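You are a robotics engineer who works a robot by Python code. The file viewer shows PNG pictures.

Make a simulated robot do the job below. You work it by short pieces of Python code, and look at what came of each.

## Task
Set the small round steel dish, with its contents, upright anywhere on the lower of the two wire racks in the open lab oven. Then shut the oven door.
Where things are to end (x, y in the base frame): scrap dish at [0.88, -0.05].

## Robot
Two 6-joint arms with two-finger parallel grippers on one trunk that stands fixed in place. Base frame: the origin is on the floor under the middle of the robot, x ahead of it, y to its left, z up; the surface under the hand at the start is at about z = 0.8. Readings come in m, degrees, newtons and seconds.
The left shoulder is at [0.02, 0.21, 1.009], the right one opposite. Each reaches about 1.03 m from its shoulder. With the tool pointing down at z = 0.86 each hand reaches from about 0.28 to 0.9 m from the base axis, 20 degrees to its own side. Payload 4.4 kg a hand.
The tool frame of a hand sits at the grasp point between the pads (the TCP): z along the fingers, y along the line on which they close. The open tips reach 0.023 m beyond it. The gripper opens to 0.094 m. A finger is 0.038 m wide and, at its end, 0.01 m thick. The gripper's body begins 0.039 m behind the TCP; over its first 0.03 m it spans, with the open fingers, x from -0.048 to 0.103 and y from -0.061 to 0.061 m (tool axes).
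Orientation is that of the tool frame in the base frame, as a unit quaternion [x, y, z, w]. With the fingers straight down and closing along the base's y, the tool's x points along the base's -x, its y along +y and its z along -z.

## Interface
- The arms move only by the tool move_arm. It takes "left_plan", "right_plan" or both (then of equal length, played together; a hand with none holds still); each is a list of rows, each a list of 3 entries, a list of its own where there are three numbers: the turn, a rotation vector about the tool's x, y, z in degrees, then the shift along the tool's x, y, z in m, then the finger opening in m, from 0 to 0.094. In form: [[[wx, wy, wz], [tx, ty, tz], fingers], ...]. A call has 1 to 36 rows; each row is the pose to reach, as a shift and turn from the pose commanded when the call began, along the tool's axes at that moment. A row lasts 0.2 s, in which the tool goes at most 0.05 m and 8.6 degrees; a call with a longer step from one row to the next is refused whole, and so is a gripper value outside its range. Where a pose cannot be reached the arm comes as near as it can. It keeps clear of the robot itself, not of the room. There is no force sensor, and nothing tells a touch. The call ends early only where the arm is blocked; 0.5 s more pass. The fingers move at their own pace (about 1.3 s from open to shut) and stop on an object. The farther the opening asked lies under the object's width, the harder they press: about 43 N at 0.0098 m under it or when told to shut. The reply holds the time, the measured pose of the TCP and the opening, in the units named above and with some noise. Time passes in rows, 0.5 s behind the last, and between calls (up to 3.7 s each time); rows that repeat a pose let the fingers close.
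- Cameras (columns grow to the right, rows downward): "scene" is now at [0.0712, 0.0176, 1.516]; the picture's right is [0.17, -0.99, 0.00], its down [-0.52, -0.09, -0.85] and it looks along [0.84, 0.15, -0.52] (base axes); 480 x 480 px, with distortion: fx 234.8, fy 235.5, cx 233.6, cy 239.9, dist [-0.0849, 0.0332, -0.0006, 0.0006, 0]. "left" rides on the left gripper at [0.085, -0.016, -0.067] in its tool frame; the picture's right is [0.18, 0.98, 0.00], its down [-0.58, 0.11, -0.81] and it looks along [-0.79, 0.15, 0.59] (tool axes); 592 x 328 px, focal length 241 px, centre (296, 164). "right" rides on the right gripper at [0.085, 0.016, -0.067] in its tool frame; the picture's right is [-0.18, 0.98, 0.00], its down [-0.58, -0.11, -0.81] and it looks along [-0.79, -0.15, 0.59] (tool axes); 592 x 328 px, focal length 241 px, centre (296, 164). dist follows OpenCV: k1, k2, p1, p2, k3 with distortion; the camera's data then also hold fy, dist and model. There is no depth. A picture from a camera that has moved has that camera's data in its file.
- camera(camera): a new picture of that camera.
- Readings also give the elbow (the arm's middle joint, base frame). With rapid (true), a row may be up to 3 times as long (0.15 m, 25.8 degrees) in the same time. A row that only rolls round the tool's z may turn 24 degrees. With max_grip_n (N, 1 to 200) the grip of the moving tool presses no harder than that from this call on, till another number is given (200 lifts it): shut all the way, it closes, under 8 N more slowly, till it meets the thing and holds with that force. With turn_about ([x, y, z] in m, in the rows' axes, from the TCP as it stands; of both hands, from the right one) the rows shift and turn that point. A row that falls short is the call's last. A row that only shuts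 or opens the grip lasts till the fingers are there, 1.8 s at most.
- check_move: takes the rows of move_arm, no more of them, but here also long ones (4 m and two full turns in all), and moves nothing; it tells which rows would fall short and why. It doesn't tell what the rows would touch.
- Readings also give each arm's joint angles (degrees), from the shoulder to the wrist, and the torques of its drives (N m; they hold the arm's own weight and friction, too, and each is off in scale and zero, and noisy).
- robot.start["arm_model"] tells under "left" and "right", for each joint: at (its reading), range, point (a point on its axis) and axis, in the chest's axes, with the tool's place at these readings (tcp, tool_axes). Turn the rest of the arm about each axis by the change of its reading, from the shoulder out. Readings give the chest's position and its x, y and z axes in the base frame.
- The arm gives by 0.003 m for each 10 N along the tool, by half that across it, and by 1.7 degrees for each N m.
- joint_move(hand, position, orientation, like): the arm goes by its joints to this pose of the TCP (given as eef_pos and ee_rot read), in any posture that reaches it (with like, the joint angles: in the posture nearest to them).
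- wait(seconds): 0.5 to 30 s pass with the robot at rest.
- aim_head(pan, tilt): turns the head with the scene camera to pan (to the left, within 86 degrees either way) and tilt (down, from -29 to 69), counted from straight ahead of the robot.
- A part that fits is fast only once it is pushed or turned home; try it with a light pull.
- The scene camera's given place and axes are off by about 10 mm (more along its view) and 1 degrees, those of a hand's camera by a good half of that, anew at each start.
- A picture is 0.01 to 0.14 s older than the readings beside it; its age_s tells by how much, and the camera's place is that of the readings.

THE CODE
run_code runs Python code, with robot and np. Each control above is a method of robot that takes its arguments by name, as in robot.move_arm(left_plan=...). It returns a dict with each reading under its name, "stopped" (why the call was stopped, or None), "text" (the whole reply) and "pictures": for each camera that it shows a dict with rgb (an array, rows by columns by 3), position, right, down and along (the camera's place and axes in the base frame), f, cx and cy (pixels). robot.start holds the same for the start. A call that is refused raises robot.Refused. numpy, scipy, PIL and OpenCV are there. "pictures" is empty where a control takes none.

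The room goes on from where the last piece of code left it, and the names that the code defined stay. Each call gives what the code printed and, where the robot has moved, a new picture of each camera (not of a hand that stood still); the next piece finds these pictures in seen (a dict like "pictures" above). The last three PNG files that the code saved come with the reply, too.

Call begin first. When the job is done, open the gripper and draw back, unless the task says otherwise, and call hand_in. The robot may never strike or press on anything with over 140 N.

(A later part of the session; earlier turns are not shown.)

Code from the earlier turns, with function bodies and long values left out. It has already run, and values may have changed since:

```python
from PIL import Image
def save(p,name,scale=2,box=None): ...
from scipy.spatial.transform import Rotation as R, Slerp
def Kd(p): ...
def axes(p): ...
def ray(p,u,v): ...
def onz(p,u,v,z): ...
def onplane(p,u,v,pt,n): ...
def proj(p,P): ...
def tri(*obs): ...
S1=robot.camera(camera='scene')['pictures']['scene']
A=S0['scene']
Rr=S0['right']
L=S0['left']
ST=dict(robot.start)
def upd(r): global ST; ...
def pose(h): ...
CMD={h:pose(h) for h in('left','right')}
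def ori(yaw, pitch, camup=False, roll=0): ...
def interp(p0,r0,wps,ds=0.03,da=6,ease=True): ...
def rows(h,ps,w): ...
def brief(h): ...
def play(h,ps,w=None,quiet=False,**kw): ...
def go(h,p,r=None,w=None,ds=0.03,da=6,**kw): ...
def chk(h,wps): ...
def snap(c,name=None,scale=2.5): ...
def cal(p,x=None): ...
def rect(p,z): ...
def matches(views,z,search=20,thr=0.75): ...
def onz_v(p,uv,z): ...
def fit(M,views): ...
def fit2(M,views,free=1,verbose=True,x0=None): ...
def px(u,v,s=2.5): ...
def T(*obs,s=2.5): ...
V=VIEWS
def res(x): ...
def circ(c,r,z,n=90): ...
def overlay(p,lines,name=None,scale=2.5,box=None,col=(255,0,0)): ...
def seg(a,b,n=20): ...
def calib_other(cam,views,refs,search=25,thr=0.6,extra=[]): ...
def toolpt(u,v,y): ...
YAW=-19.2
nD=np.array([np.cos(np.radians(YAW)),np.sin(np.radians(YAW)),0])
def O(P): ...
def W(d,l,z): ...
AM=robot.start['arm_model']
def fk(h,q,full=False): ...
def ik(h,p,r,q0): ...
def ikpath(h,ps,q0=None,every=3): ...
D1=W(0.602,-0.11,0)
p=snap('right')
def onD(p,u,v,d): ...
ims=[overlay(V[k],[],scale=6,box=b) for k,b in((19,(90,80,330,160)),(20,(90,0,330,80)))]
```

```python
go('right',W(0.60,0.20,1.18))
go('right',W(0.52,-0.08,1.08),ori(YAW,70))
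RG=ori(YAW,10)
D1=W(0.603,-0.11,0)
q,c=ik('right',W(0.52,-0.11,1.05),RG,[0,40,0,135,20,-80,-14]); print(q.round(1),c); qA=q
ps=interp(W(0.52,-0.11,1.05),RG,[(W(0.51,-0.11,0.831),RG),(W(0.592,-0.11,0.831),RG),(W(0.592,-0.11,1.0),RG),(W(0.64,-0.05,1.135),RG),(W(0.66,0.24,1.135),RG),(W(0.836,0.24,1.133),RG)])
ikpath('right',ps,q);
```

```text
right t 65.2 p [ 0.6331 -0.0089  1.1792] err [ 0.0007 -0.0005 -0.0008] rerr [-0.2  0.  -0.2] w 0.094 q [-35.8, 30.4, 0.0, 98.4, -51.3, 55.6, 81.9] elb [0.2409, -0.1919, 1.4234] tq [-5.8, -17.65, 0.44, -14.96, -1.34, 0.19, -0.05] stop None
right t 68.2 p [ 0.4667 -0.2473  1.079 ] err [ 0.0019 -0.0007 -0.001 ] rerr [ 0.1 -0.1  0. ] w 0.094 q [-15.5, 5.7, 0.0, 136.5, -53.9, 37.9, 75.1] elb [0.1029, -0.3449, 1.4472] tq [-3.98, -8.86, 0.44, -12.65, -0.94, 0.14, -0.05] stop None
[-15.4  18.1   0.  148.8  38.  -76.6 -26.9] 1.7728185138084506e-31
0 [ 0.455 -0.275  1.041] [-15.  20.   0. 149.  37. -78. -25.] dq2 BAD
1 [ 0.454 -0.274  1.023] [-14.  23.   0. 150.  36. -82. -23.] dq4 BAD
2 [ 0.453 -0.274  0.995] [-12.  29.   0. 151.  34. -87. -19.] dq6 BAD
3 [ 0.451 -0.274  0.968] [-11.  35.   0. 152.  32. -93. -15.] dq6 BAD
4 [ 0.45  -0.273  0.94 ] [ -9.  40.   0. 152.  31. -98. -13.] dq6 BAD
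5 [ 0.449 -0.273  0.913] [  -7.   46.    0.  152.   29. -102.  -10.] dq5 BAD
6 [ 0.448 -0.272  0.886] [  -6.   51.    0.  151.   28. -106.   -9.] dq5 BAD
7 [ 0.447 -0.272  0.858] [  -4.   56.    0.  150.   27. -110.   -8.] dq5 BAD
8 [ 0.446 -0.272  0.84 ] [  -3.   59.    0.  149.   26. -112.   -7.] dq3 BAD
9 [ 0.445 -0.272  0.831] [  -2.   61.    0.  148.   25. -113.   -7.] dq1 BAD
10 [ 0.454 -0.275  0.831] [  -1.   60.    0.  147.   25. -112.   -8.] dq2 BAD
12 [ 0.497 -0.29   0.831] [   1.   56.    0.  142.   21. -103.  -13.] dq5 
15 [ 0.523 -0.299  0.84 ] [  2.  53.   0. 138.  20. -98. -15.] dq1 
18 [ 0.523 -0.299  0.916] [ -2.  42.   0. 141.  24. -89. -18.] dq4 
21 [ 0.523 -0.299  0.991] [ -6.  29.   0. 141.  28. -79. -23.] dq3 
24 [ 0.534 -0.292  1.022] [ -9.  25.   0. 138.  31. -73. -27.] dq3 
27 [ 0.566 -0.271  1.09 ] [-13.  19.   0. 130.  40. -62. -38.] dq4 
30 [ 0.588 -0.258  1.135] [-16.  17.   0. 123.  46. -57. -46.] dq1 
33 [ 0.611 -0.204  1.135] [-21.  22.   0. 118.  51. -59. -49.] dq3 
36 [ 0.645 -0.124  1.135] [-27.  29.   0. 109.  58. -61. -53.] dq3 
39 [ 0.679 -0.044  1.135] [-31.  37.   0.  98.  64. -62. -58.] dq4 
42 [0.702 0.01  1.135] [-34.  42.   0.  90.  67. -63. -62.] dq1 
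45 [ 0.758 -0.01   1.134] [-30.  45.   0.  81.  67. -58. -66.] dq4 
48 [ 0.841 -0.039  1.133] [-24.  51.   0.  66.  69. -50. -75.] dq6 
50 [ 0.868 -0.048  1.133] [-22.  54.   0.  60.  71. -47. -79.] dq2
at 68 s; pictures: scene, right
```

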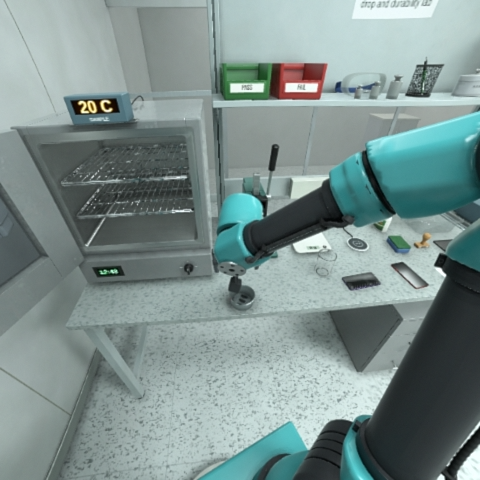

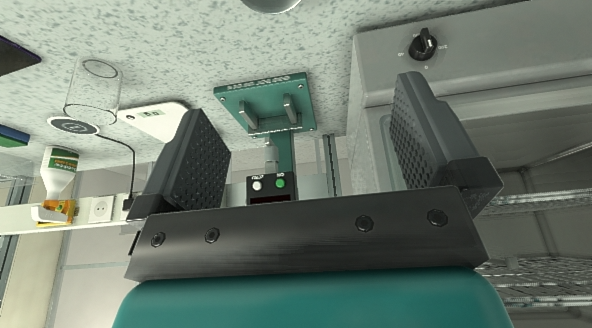

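```python
P1=W(0.58,-0.11,1.08)
q,c=ik('right',P1,RG,[0,40,0,135,20,-80,-14]); print(q.round(1),c)
q0=np.array(ST['right_joint angles'])
for t in np.linspace(0,1,8):
    a,b=fk('right',q0+(q-q0)*t); print(O(a).round(3),O(a+b.apply([.11,0,-.08])).round(3))
ikpath('right',interp(P1,RG,[(W(0.57,-0.11,0.90),RG),(W(0.555,-0.11,0.831),RG),(W(0.592,-0.11,0.831),RG)]),q);
def jmove(h,p,r,like):
    rr=upd(robot.joint_move(hand=h,position=list(map(float,p)),orientation=list(map(float,r.as_quat())),like=list(map(float,like))))
    CMD[h]=(np.array(p),r); brief(h)
    if rr['stopped'] or np.linalg.norm(pose(h)[0]-p)>0.01: print(rr['text']); CMD[h]=pose(h); raise RuntimeError('jm')
jmove('right',P1,RG,q)
```

```text
[-11.5  15.4   0.  139.1  36.5 -65.9 -33.8] 1.6339168351005974e-30
[ 0.521 -0.08   1.079] [ 0.39  -0.08   1.117]
[ 0.513 -0.043  1.06 ] [ 0.386 -0.073  1.099]
[ 0.516 -0.013  1.056] [ 0.391 -0.061  1.077]
[0.53  0.003 1.061] [ 0.404 -0.049  1.053]
[0.551 0.001 1.069] [ 0.427 -0.04   1.031]
[ 0.571 -0.021  1.076] [ 0.453 -0.045  1.012]
[ 0.583 -0.06   1.079] [ 0.476 -0.068  0.996]
[ 0.58 -0.11  1.08] [ 0.482 -0.11   0.986]
0 [ 0.511 -0.294  1.072] [-11.  17.   0. 140.  36. -67. -33.] dq1 
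3 [ 0.508 -0.293  1.003] [ -8.  27.   0. 143.  30. -79. -24.] dq4 
6 [ 0.503 -0.292  0.926] [ -4.  40.   0. 144.  25. -91. -17.] dq4 
9 [ 0.501 -0.291  0.892] [ -2.  46.   0. 144.  24. -96. -15.] dq1 
12 [ 0.49  -0.287  0.839] [   0.   55.    0.  143.   22. -104.  -12.] dq3 
15 [ 0.505 -0.292  0.831] [   1.   55.    0.  140.   20. -102.  -13.] dq2 
17 [ 0.523 -0.299  0.831] [  2.  54.   0. 138.  19. -99. -15.] dq1 
right t 71.7 p [ 0.5104 -0.2942  1.0808] err [-0.0012  0.0004  0.0008] rerr [-0.2  0.2 -0.1] w 0.094 q [-11.6, 15.3, 0.0, 139.1, 36.7, -65.8, -34.1] elb [0.1794, -0.3294, 1.4353] tq [-4.58, -11.41, 0.42, -9.32, -0.9, -0.88, 0.05] stop None
at 72 s; pictures: scene, right
```

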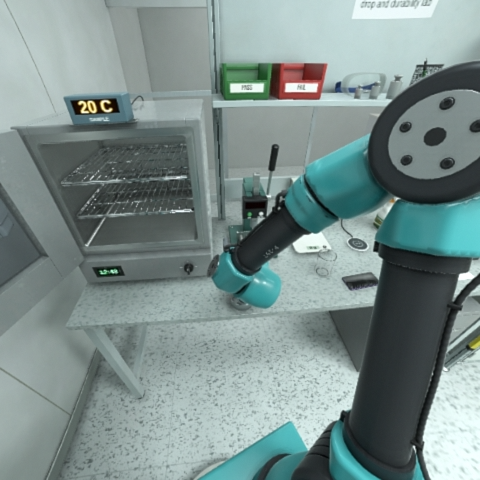

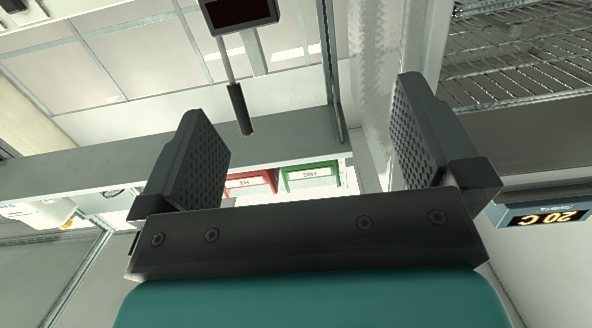

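```python
wp=[(W(0.45,0.30,1.10),ori(-50,85)),(W(0.53,0.12,0.90),ori(-105,75))]
ps=interp(*CMD['left'],wp); ikpath('left',ps,every=5); chk('left',wp);
```

```text
0 [0.489 0.207 1.306] [-27.   9.   0.  92. -18.  88.  27.] dq2 
5 [0.508 0.168 1.195] [-26.  13.   0. 105. -19.  69.   5.] dq5 
10 [0.524 0.135 1.1  ] [-24.  19.   0. 113. -20.  54. -13.] dq2 
15 [0.53  0.057 1.02 ] [-27.  29.   0. 114. -16.  42. -33.] dq5 
20 [ 0.538 -0.041  0.92 ] [-30.  44.   0. 109.  -7.  34. -63.] dq6 
22 [ 0.54  -0.061  0.9  ] [-31.  47.   0. 107.  -5.  33. -69.] dq2 
every row is in reach
at 72 s; pictures: scene
```

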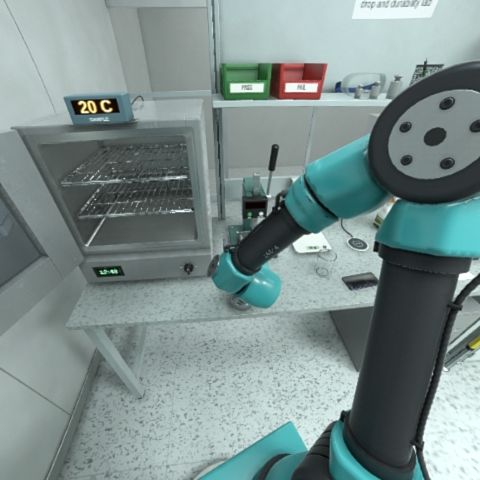

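```python
go('right',W(0.565,-0.11,0.93),RG)
wp=[(W(0.45,0.30,1.10),ori(-50,85)),(W(0.53,0.14,0.89),ori(-105,75))]
play('left',interp(*CMD['left'],wp))
go('right',W(0.555,-0.11,0.875),RG,ds=0.015)
snap('left','a.png');
```

```text
right t 73.6 p [ 0.4959 -0.2892  0.9285] err [-0.0015  0.0005 -0.0015] rerr [-0.1  0.1 -0.2] w 0.094 q [-4.8, 40.1, 0.0, 145.3, 26.2, -91.8, -16.7] elb [0.3517, -0.2965, 1.3312] tq [-5.95, -17.27, 0.5, -1.5, -0.04, -0.87, 0.0] stop None
left t 78.7 p [ 0.547  -0.0422  0.8887] err [ 0.0004 -0.0001 -0.0013] rerr [-0.1 -0.  -0.2] w 0.0939 q [-28.6, 47.0, 0.0, 107.1, -5.8, 32.1, -70.9] elb [0.3471, 0.1439, 1.3401] tq [-13.63, -40.45, -0.89, -6.15, -0.48, -0.07, -0.02] stop None
right t 80.4 p [ 0.4876 -0.2871  0.8746] err [-0.0004 -0.0007 -0.0004] rerr [-0.1  0.1  0. ] w 0.094 q [-2.1, 49.7, 0.0, 145.0, 23.9, -100.4, -13.2] elb [0.4043, -0.2894, 1.2679] tq [-6.17, -18.31, 0.37, 0.72, 0.18, -0.93, -0.05] stop None
view 21 left
at 80 s; pictures: scene, right, left, a.png
```

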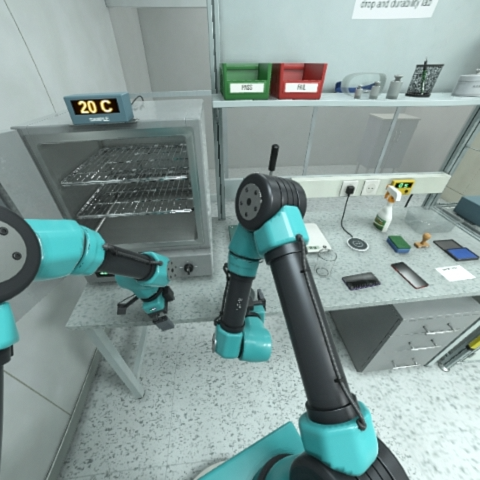

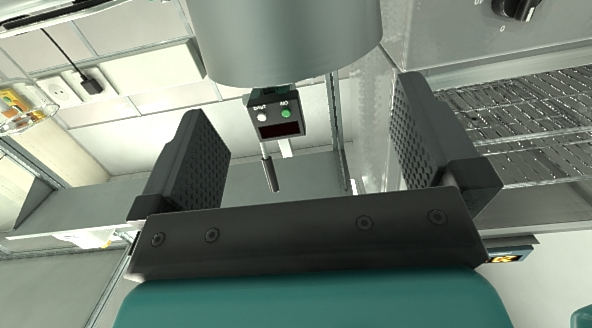

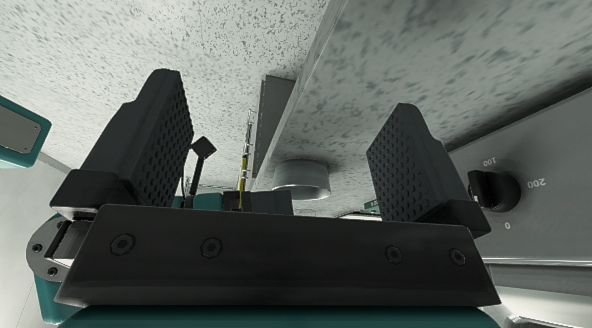

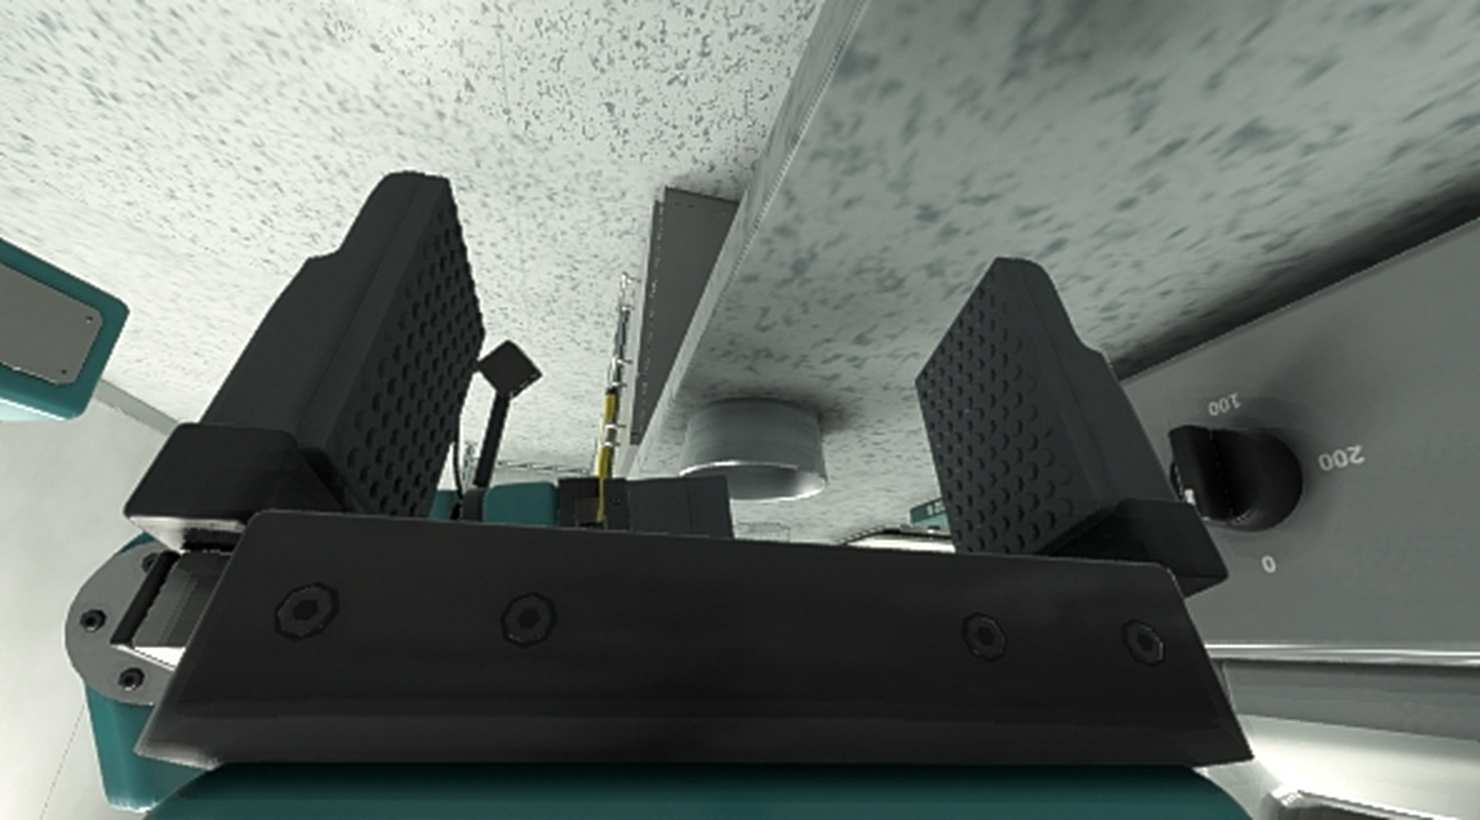

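```python
go('right',W(0.555,-0.11,0.831),RG,ds=0.01)
go('left',W(0.53,0.10,0.86),ori(-105,68))
p=snap('right'); overlay(p,[circ(D1,0.0455,0.84,60)],'a.png')
p=snap('left'); 
def flip(p,name,scale=2.5,box=None,lines=[]):
    im=overlay(p,lines,None,scale,box); Image.fromarray(im[::-1,::-1].copy()).save(name)
flip(p,'b.png',5,(170,60,400,230))
```

```text
right t 82.2 p [ 0.4888 -0.2868  0.8327] err [ 0.0008 -0.0004  0.0017] rerr [-0.1  0.1  0. ] w 0.094 q [0.5, 56.5, 0.0, 142.8, 21.6, -104.9, -12.1] elb [0.4328, -0.29, 1.2157] tq [-6.45, -19.3, 0.36, 1.93, 0.27, -1.09, -0.04] stop None
left t 83.4 p [ 0.5341 -0.0809  0.8595] err [ 0.0007 -0.001  -0.0005] rerr [-0.2 -0.1 -0. ] w 0.0939 q [-29.2, 51.1, 0.0, 105.0, 8.1, 28.2, -82.2] elb [0.3618, 0.1231, 1.3198] tq [-13.23, -41.43, -0.95, -5.6, -0.39, 0.06, -0.02] stop None
view 22 right
view 23 left
at 83 s; pictures: scene, right, left, a.png, b.png
```

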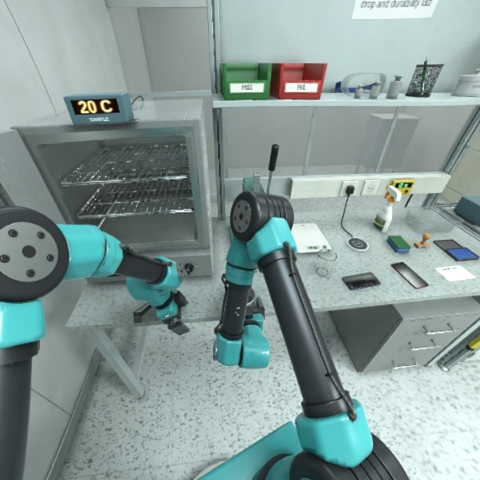

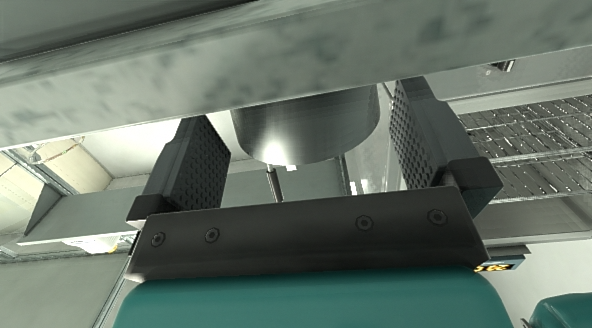

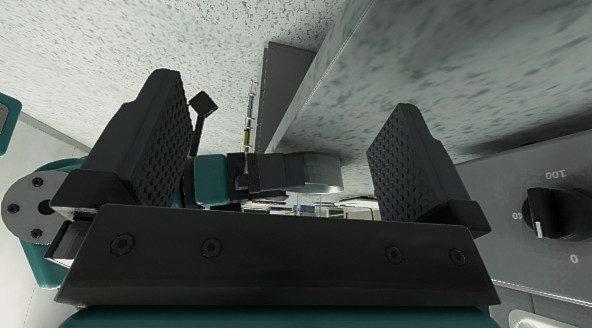

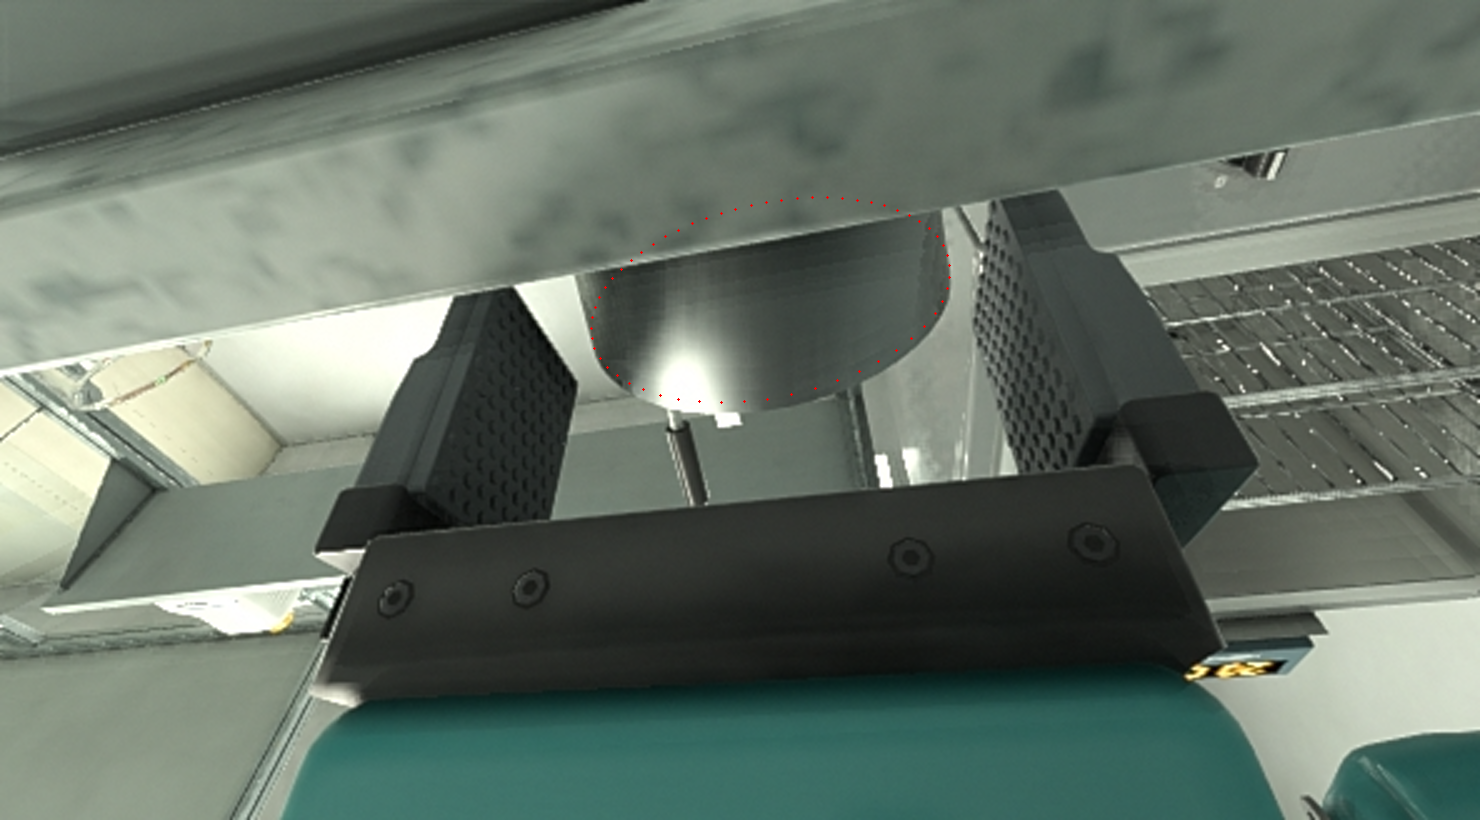

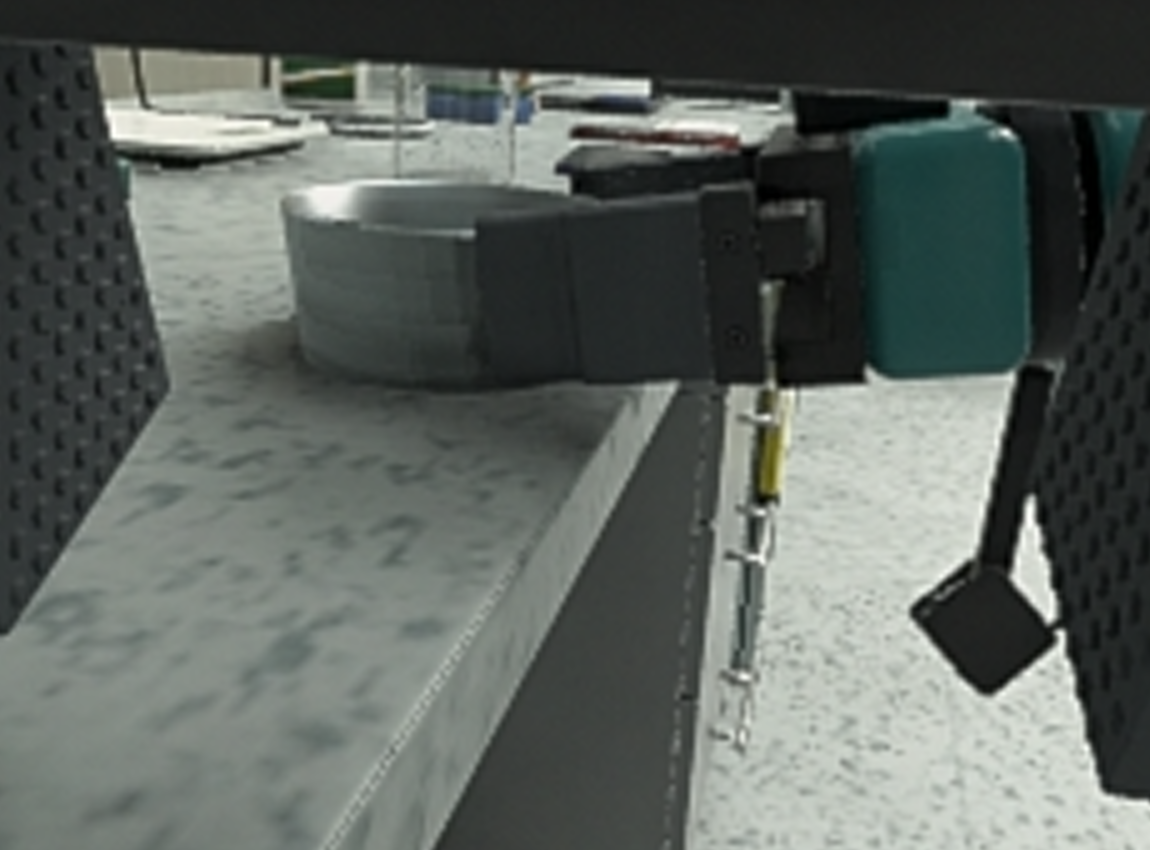

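```python
go('right',W(0.591,-0.11,0.832),RG,ds=0.006)
p=snap('right'); overlay(p,[circ(D1,0.0455,0.841,60)],'a.png')
p=snap('left'); flip(p,'b.png',5,(170,60,400,230))
```

```text
right t 85.4 p [ 0.5216 -0.2982  0.8315] err [-0.0004  0.     -0.0005] rerr [-0.2  0.2 -0.1] w 0.094 q [2.2, 54.3, 0.0, 138.3, 19.4, -98.8, -14.9] elb [0.4263, -0.3036, 1.2301] tq [-6.63, -19.63, 0.44, 0.49, 0.11, -0.92, -0.04] stop None
view 24 right
view 25 left
at 85 s; pictures: scene, right, a.png, b.png
```

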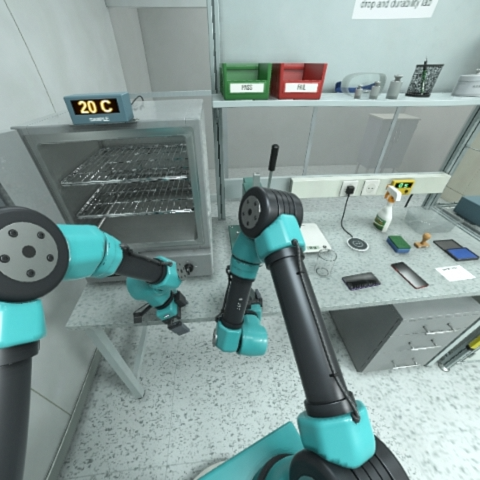

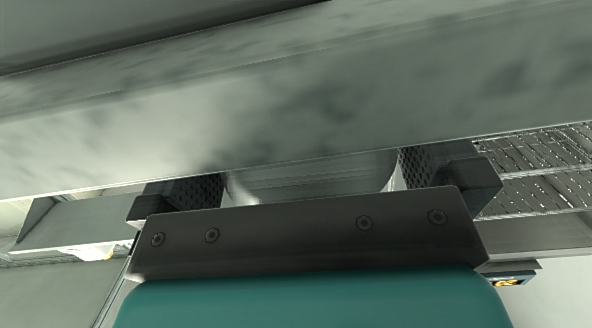

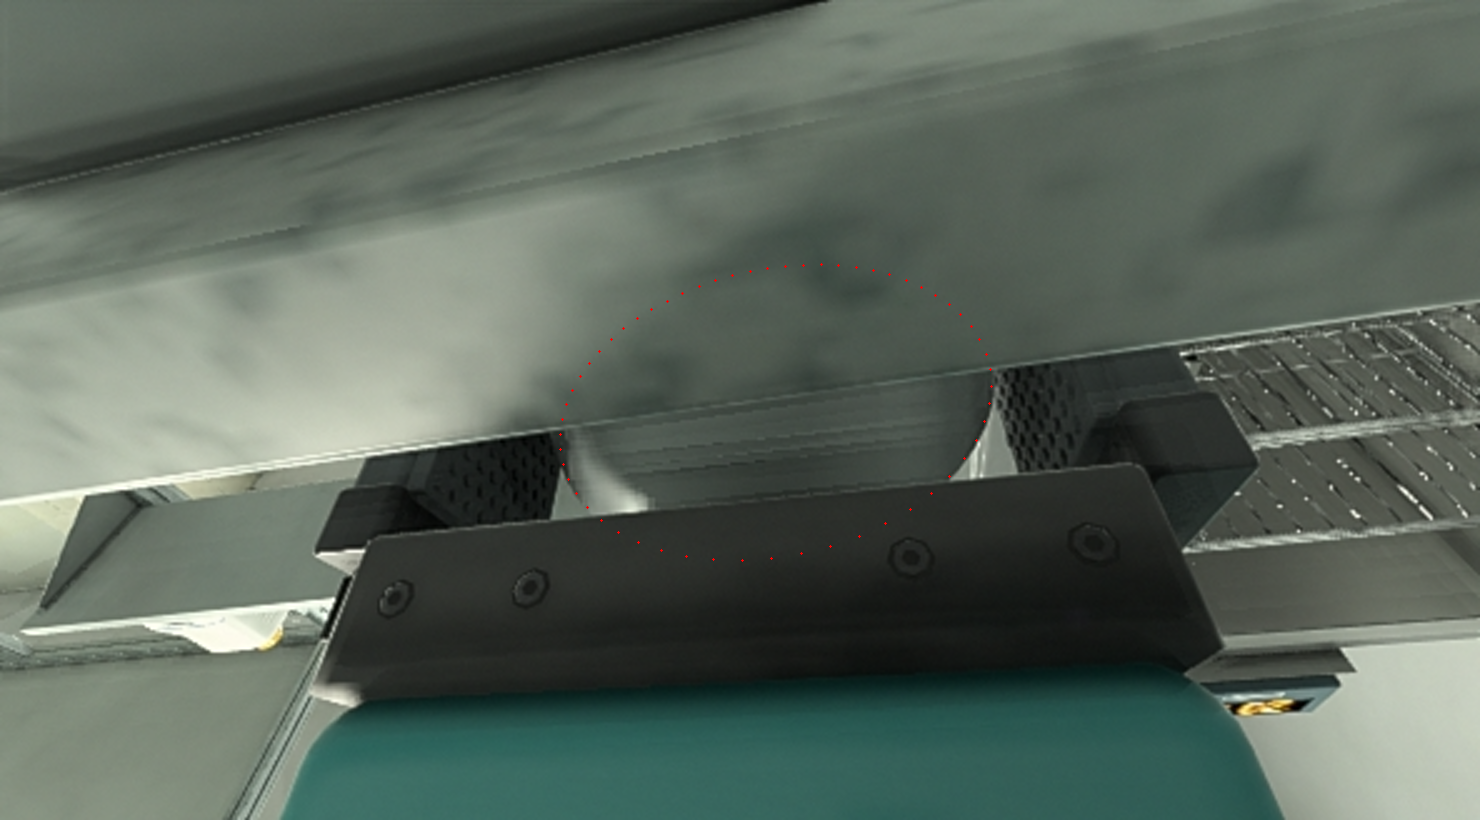

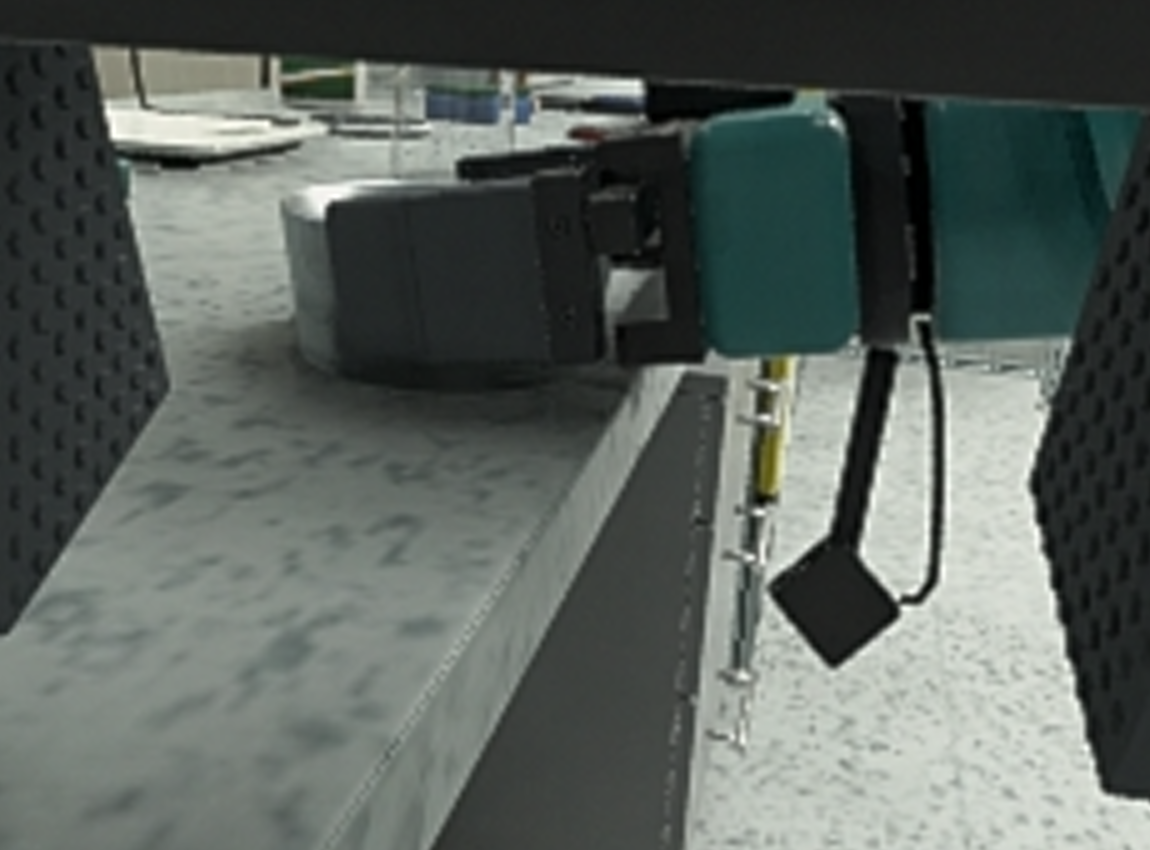

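```python
play('right',[CMD['right']],w=0.0,max_grip_n=25)
play('right',[CMD['right']]*3,w=0.0)
GRASP=pose('right')
go('right',W(0.591,-0.11,0.86),RG,ds=0.006)
p=snap('left'); flip(p,'b.png',5,(170,60,400,230))
go('right',W(0.591,-0.11,0.93),RG,ds=0.012)
p=snap('right'); tp=pose('right')[0]
overlay(p,[circ(D1,0.0455,0.841+tp[2]-GRASP[0][2],60),circ(D1,0.039,0.80+tp[2]-GRASP[0][2],60)],'a.png');
```

```text
right t 86.3 p [ 0.5215 -0.2983  0.8314] err [-0.0005 -0.0001 -0.0006] rerr [-0.2  0.2 -0.1] w 0.0906 q [2.2, 54.3, 0.0, 138.3, 19.4, -98.8, -14.9] elb [0.4213, -0.3087, 1.2295] tq [-6.87, -19.97, 0.28, 0.58, 0.11, -0.99, -0.04] stop None
right t 87.0 p [ 0.5215 -0.2983  0.8314] err [-0.0005 -0.0001 -0.0006] rerr [-0.2  0.2 -0.1] w 0.0906 q [2.2, 54.3, 0.0, 138.3, 19.4, -98.8, -14.9] elb [0.4213, -0.3087, 1.2295] tq [-6.9, -19.82, 0.48, 0.58, 0.11, -1.02, -0.03] stop None
right t 88.7 p [ 0.5235 -0.2988  0.8619] err [ 0.0015 -0.0006  0.0019] rerr [-0.1  0.1 -0.2] w 0.0906 q [0.7, 50.0, 0.0, 139.6, 20.9, -95.9, -15.7] elb [0.4052, -0.3048, 1.2593] tq [-6.88, -19.45, 0.36, -0.37, 0.03, -1.11, -0.04] stop None
view 26 left
right t 90.6 p [ 0.5225 -0.2983  0.9295] err [ 0.0005 -0.0001 -0.0005] rerr [-0.1  0.3  0.1] w 0.0906 q [-3.1, 39.2, 0.0, 141.4, 24.6, -87.4, -18.9] elb [0.3457, -0.3058, 1.3318] tq [-6.25, -17.59, 0.27, -3.02, -0.15, -1.12, -0.03] stop None
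view 27 right
at 91 s; pictures: scene, right, b.png, a.png
```

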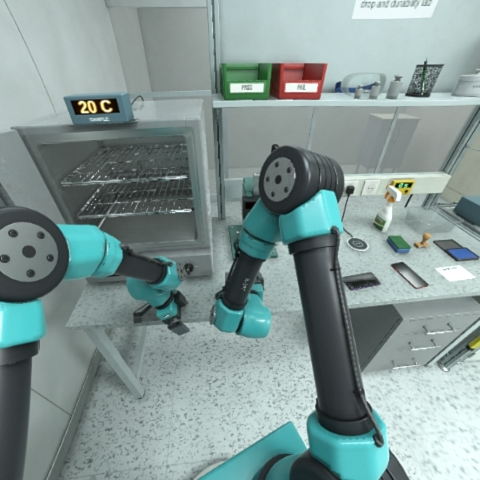

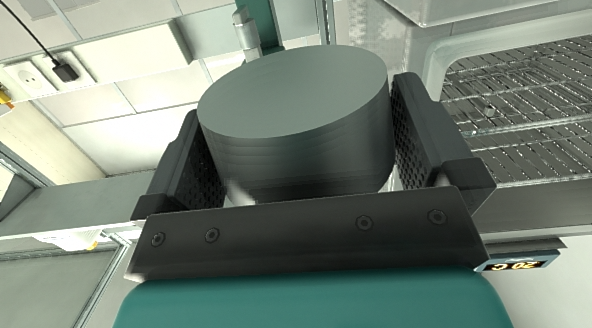

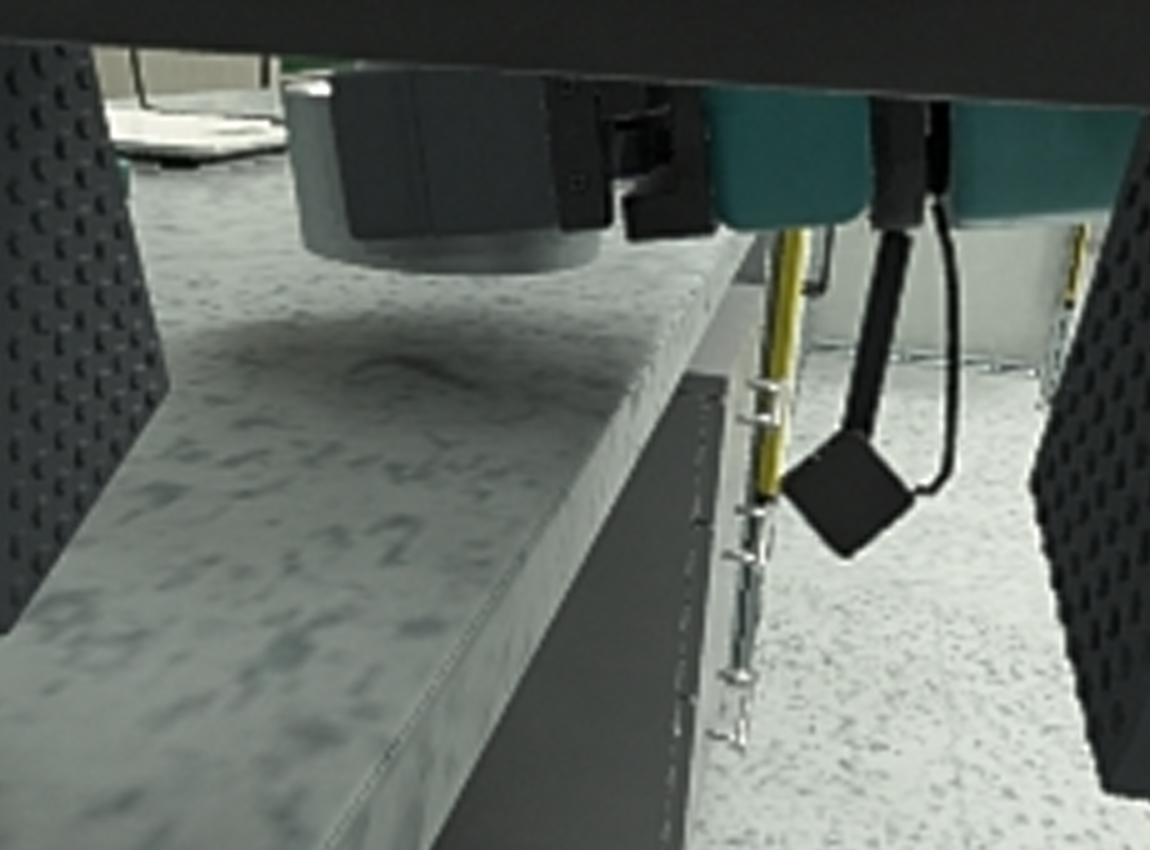

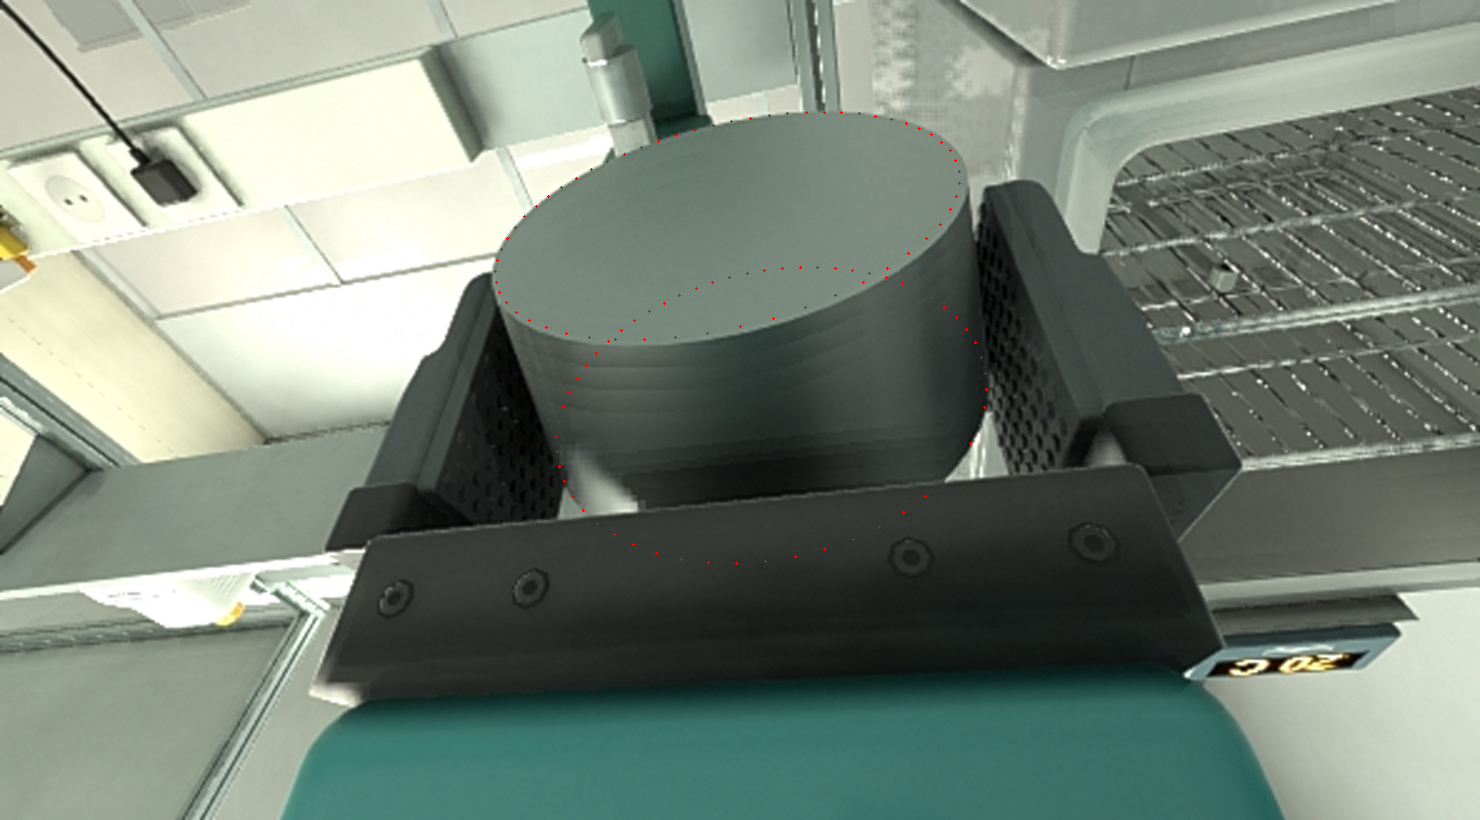

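```python
go('left',W(0.48,0.28,1.05),ori(-60,80))
go('left',W(0.42,0.40,1.15),ori(10,65))
p=snap('left','a.png')
upd(robot.aim_head(pan=20,tilt=25)); p=snap('scene','b.png')
for n,o in [('hinge bot',((A,562,648),(S1,213,645),(L,640,310),(Rr,1185,258))),('win in bot',((A,509,612),(S1,120,638),(L,716,342),(V[6],1298,328))),('win out bot',((A,312,700),(L,1087,125))),('win out top',((A,253,520),(L,1323,490)))]:
    X,e=T(*o); print(n,X,O(X),e)
```

```text
left t 93.2 p [0.5466 0.1074 1.0501] err [0.0012 0.0008 0.0001] rerr [-0.3  0.1 -0.1] w 0.0939 q [-23.0, 24.4, 0.0, 113.2, -17.7, 43.6, -24.9] elb [0.2343, 0.2638, 1.4228] tq [-10.54, -28.21, -0.91, -6.52, -0.73, -0.17, -0.06] stop None
left t 96.5 p [0.527  0.2401 1.1506] err [-0.0012  0.0005  0.0006] rerr [-0.2  0.1  0.2] w 0.0939 q [-17.6, 6.9, 0.0, 123.5, -47.5, 41.4, 57.7] elb [0.1114, 0.3387, 1.4509] tq [-7.42, -17.34, -0.76, -7.03, -1.01, -0.1, -0.07] stop None
view 28 left
view 29 scene
hinge bot [0.8449 0.178  0.9427] [0.7394 0.446  0.9427] [0.0047, 0.0033, 0.0011, 0.0005]
win in bot [0.7774 0.2443 1.0417] [0.6539 0.4863 1.0417] [0.0027, 0.0024, 0.0023, 0.001]
win out bot [0.5586 0.4359 1.0366] [0.3842 0.5953 1.0366] [0.0004, 0.0004]
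win out top [0.573  0.449  1.2731] [0.3934 0.6125 1.2731] [0.0031, 0.0031]
at 98 s; pictures: scene, left, a.png, b.png
```

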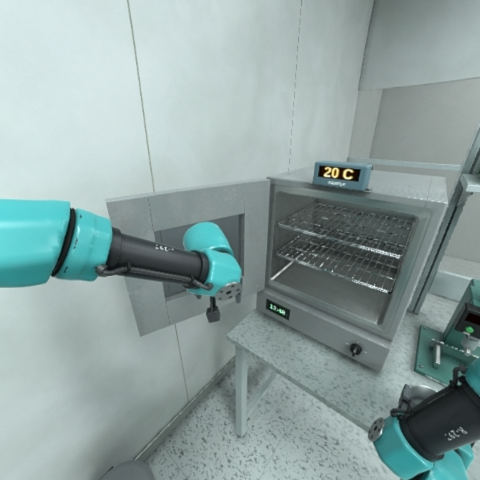

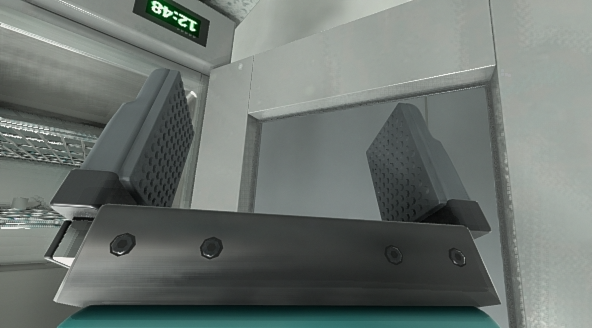

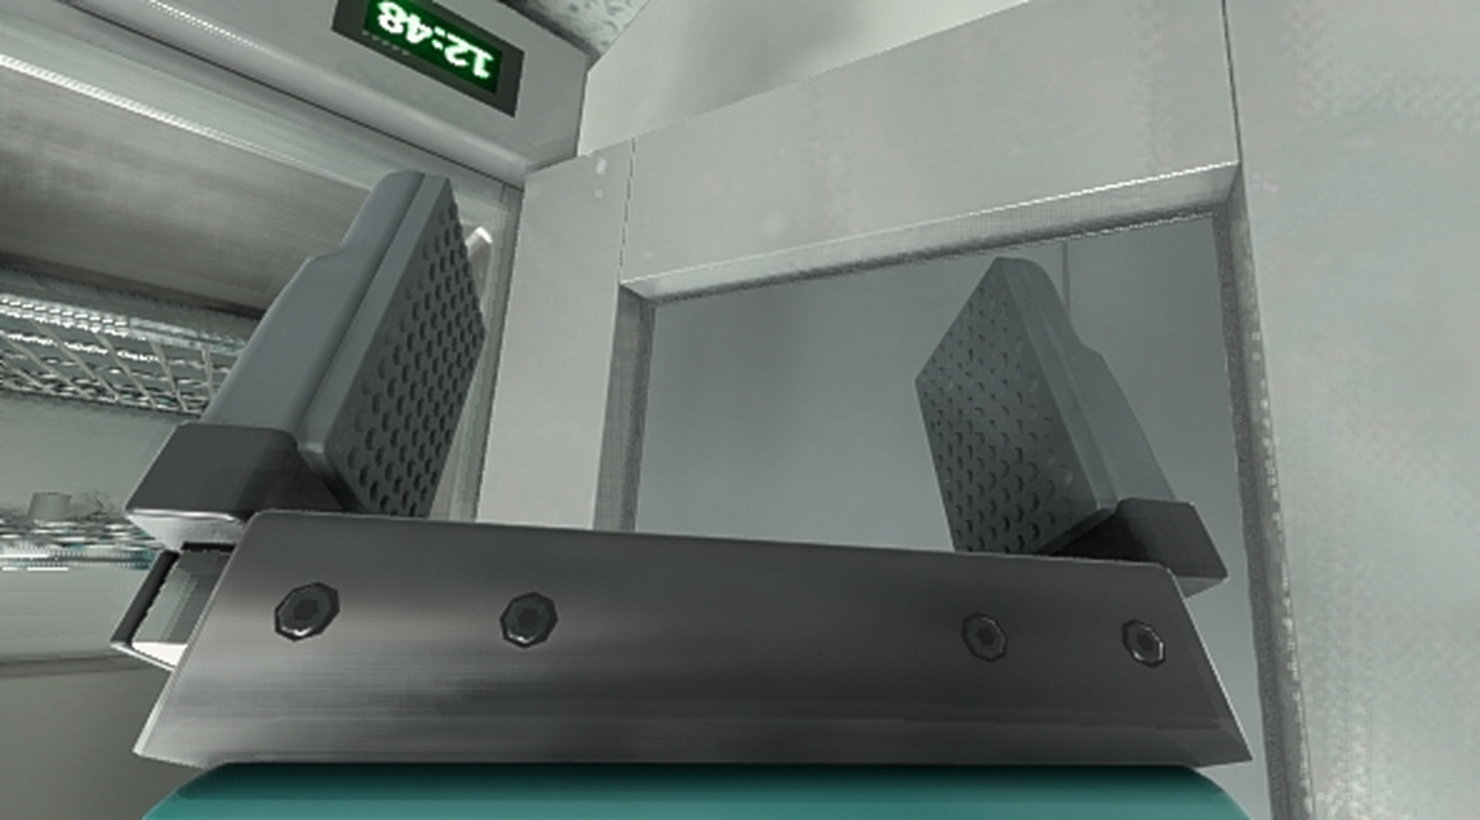

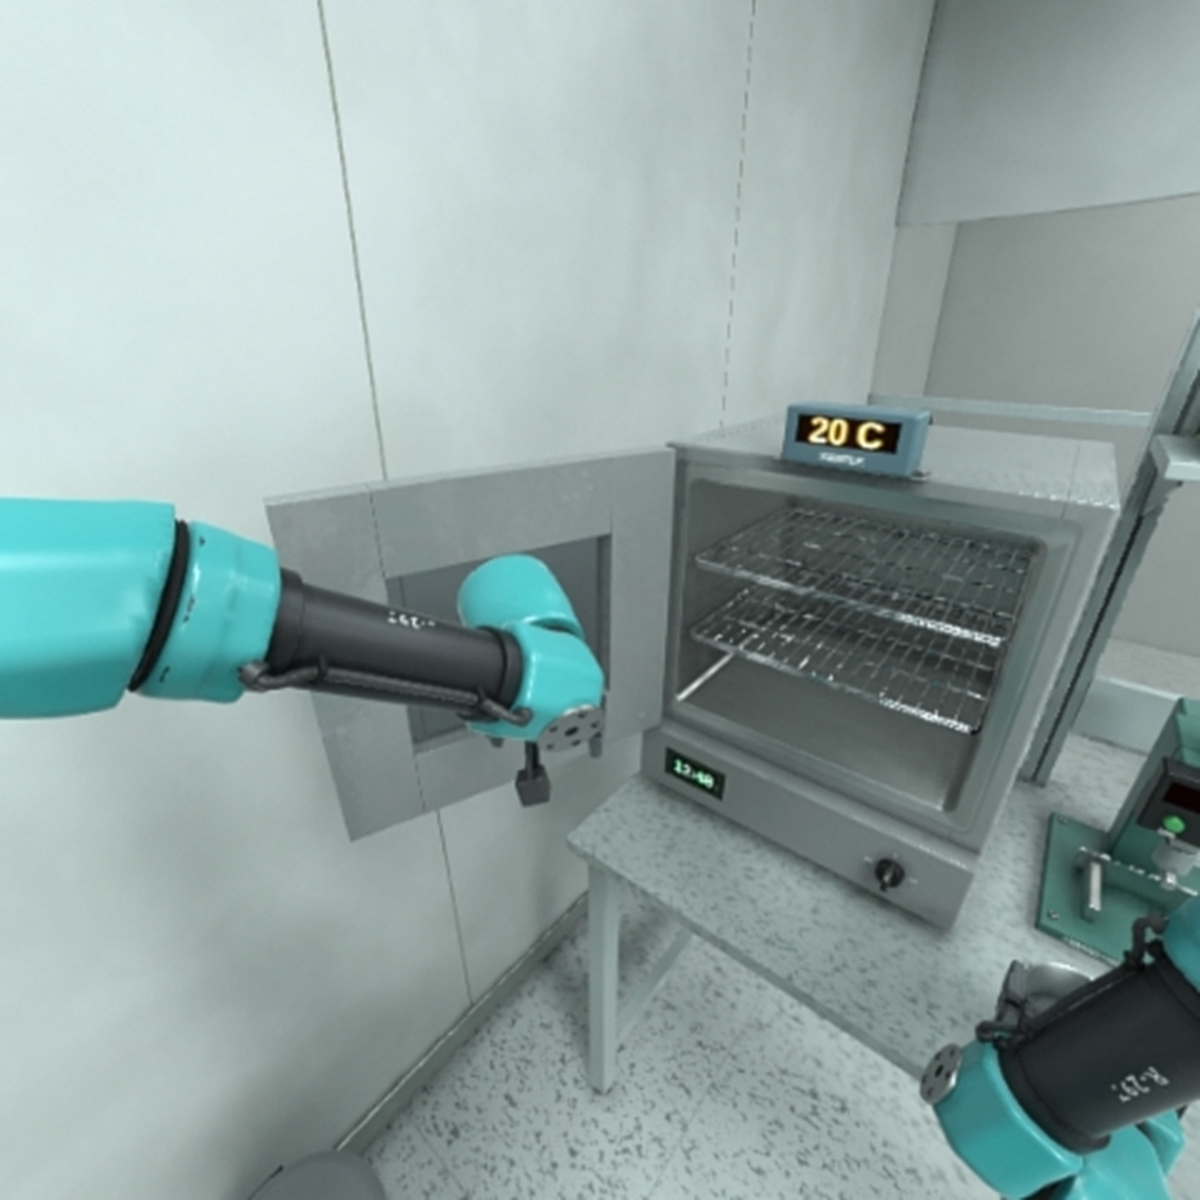

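```python
X,e=T((V[28],48,505),(V[27],1222,277),(V[7],903,455)); print('cyl',O(X),e)
def jaxis(h,q,i):
    m=AM[h];Rm=np.eye(3)
    for k in range(i):
        a=np.array(m['axis'][k])
        if np.linalg.norm(a)>.5: Rm=Rm@R.from_rotvec(a/np.linalg.norm(a)*np.radians(q[k]-m['at'][k])).as_matrix()
    return Rm@np.array(m['axis'][i])
q=ST['left_joint angles']; wc=fk('left',q,True)[2][5]; ax=jaxis('left',q,5); print(O(wc),O(ax))
lines=[wc+np.outer(np.arange(-.1,.161,.02),ax)]
overlay(V[29],lines,'a.png',6,(140,190,280,330))
for n,o in [('win in bot',((A,509,612),(S1,120,638),(L,716,342),(V[6],1298,328),(V[28],620,285))),('win out bot',((A,312,700),(L,1087,125),(V[28],1240,160),(V[29],415,752))),('hinge bot',((V[29],662,725),(L,640,310),(Rr,1185,258),(V[28],526,175)))]:
    X,e=T(*o); print(n,X,O(X),e)
Pa=T((A,509,612),(S1,120,638),(L,716,342),(V[6],1298,328),(V[28],620,285))[0]; Pb=T((A,312,700),(L,1087,125),(V[28],1240,160),(V[29],415,752))[0]
u=(Pb-Pa)*[1,1,0];u/=np.linalg.norm(u); n=np.array([-u[1],u[0],0]); print(u,np.degrees(np.arctan2(u[1],u[0])))
for nm,uv in (('top out',(265,505)),('bot out',(350,841)),('top hinge',(675,450))):
    X=onplane(cal(V[29]),*px(*uv),Pa,n); print(nm,X,O(X))
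```

```text
cyl [0.9582 0.233  1.1885] [0.0028, 0.0028, 0.0019]
[0.3535 0.3633 1.3104] [0.4065 0.8417 0.3554]
win in bot [0.7768 0.2434 1.0419] [0.6535 0.4853 1.0419] [0.003, 0.0029, 0.0015, 0.001, 0.0022]
win out bot [0.5606 0.4372 1.0354] [0.3856 0.5973 1.0354] [0.0007, 0.0014, 0.0018, 0.0008]
hinge bot [0.8447 0.1776 0.9428] [0.7394 0.4455 0.9428] [0.0032, 0.0008, 0.0006, 0.0023]
[-0.7445  0.6676 -0.    ] 138.11783854211498
top out [0.4852 0.5048 1.3743] [0.2922 0.6363 1.3743]
bot out [0.4847 0.5053 0.9294] [0.2915 0.6366 0.9294]
top hinge [0.8473 0.1801 1.3751] [0.741  0.4488 1.3751]
at 98 s; pictures: a.png
```

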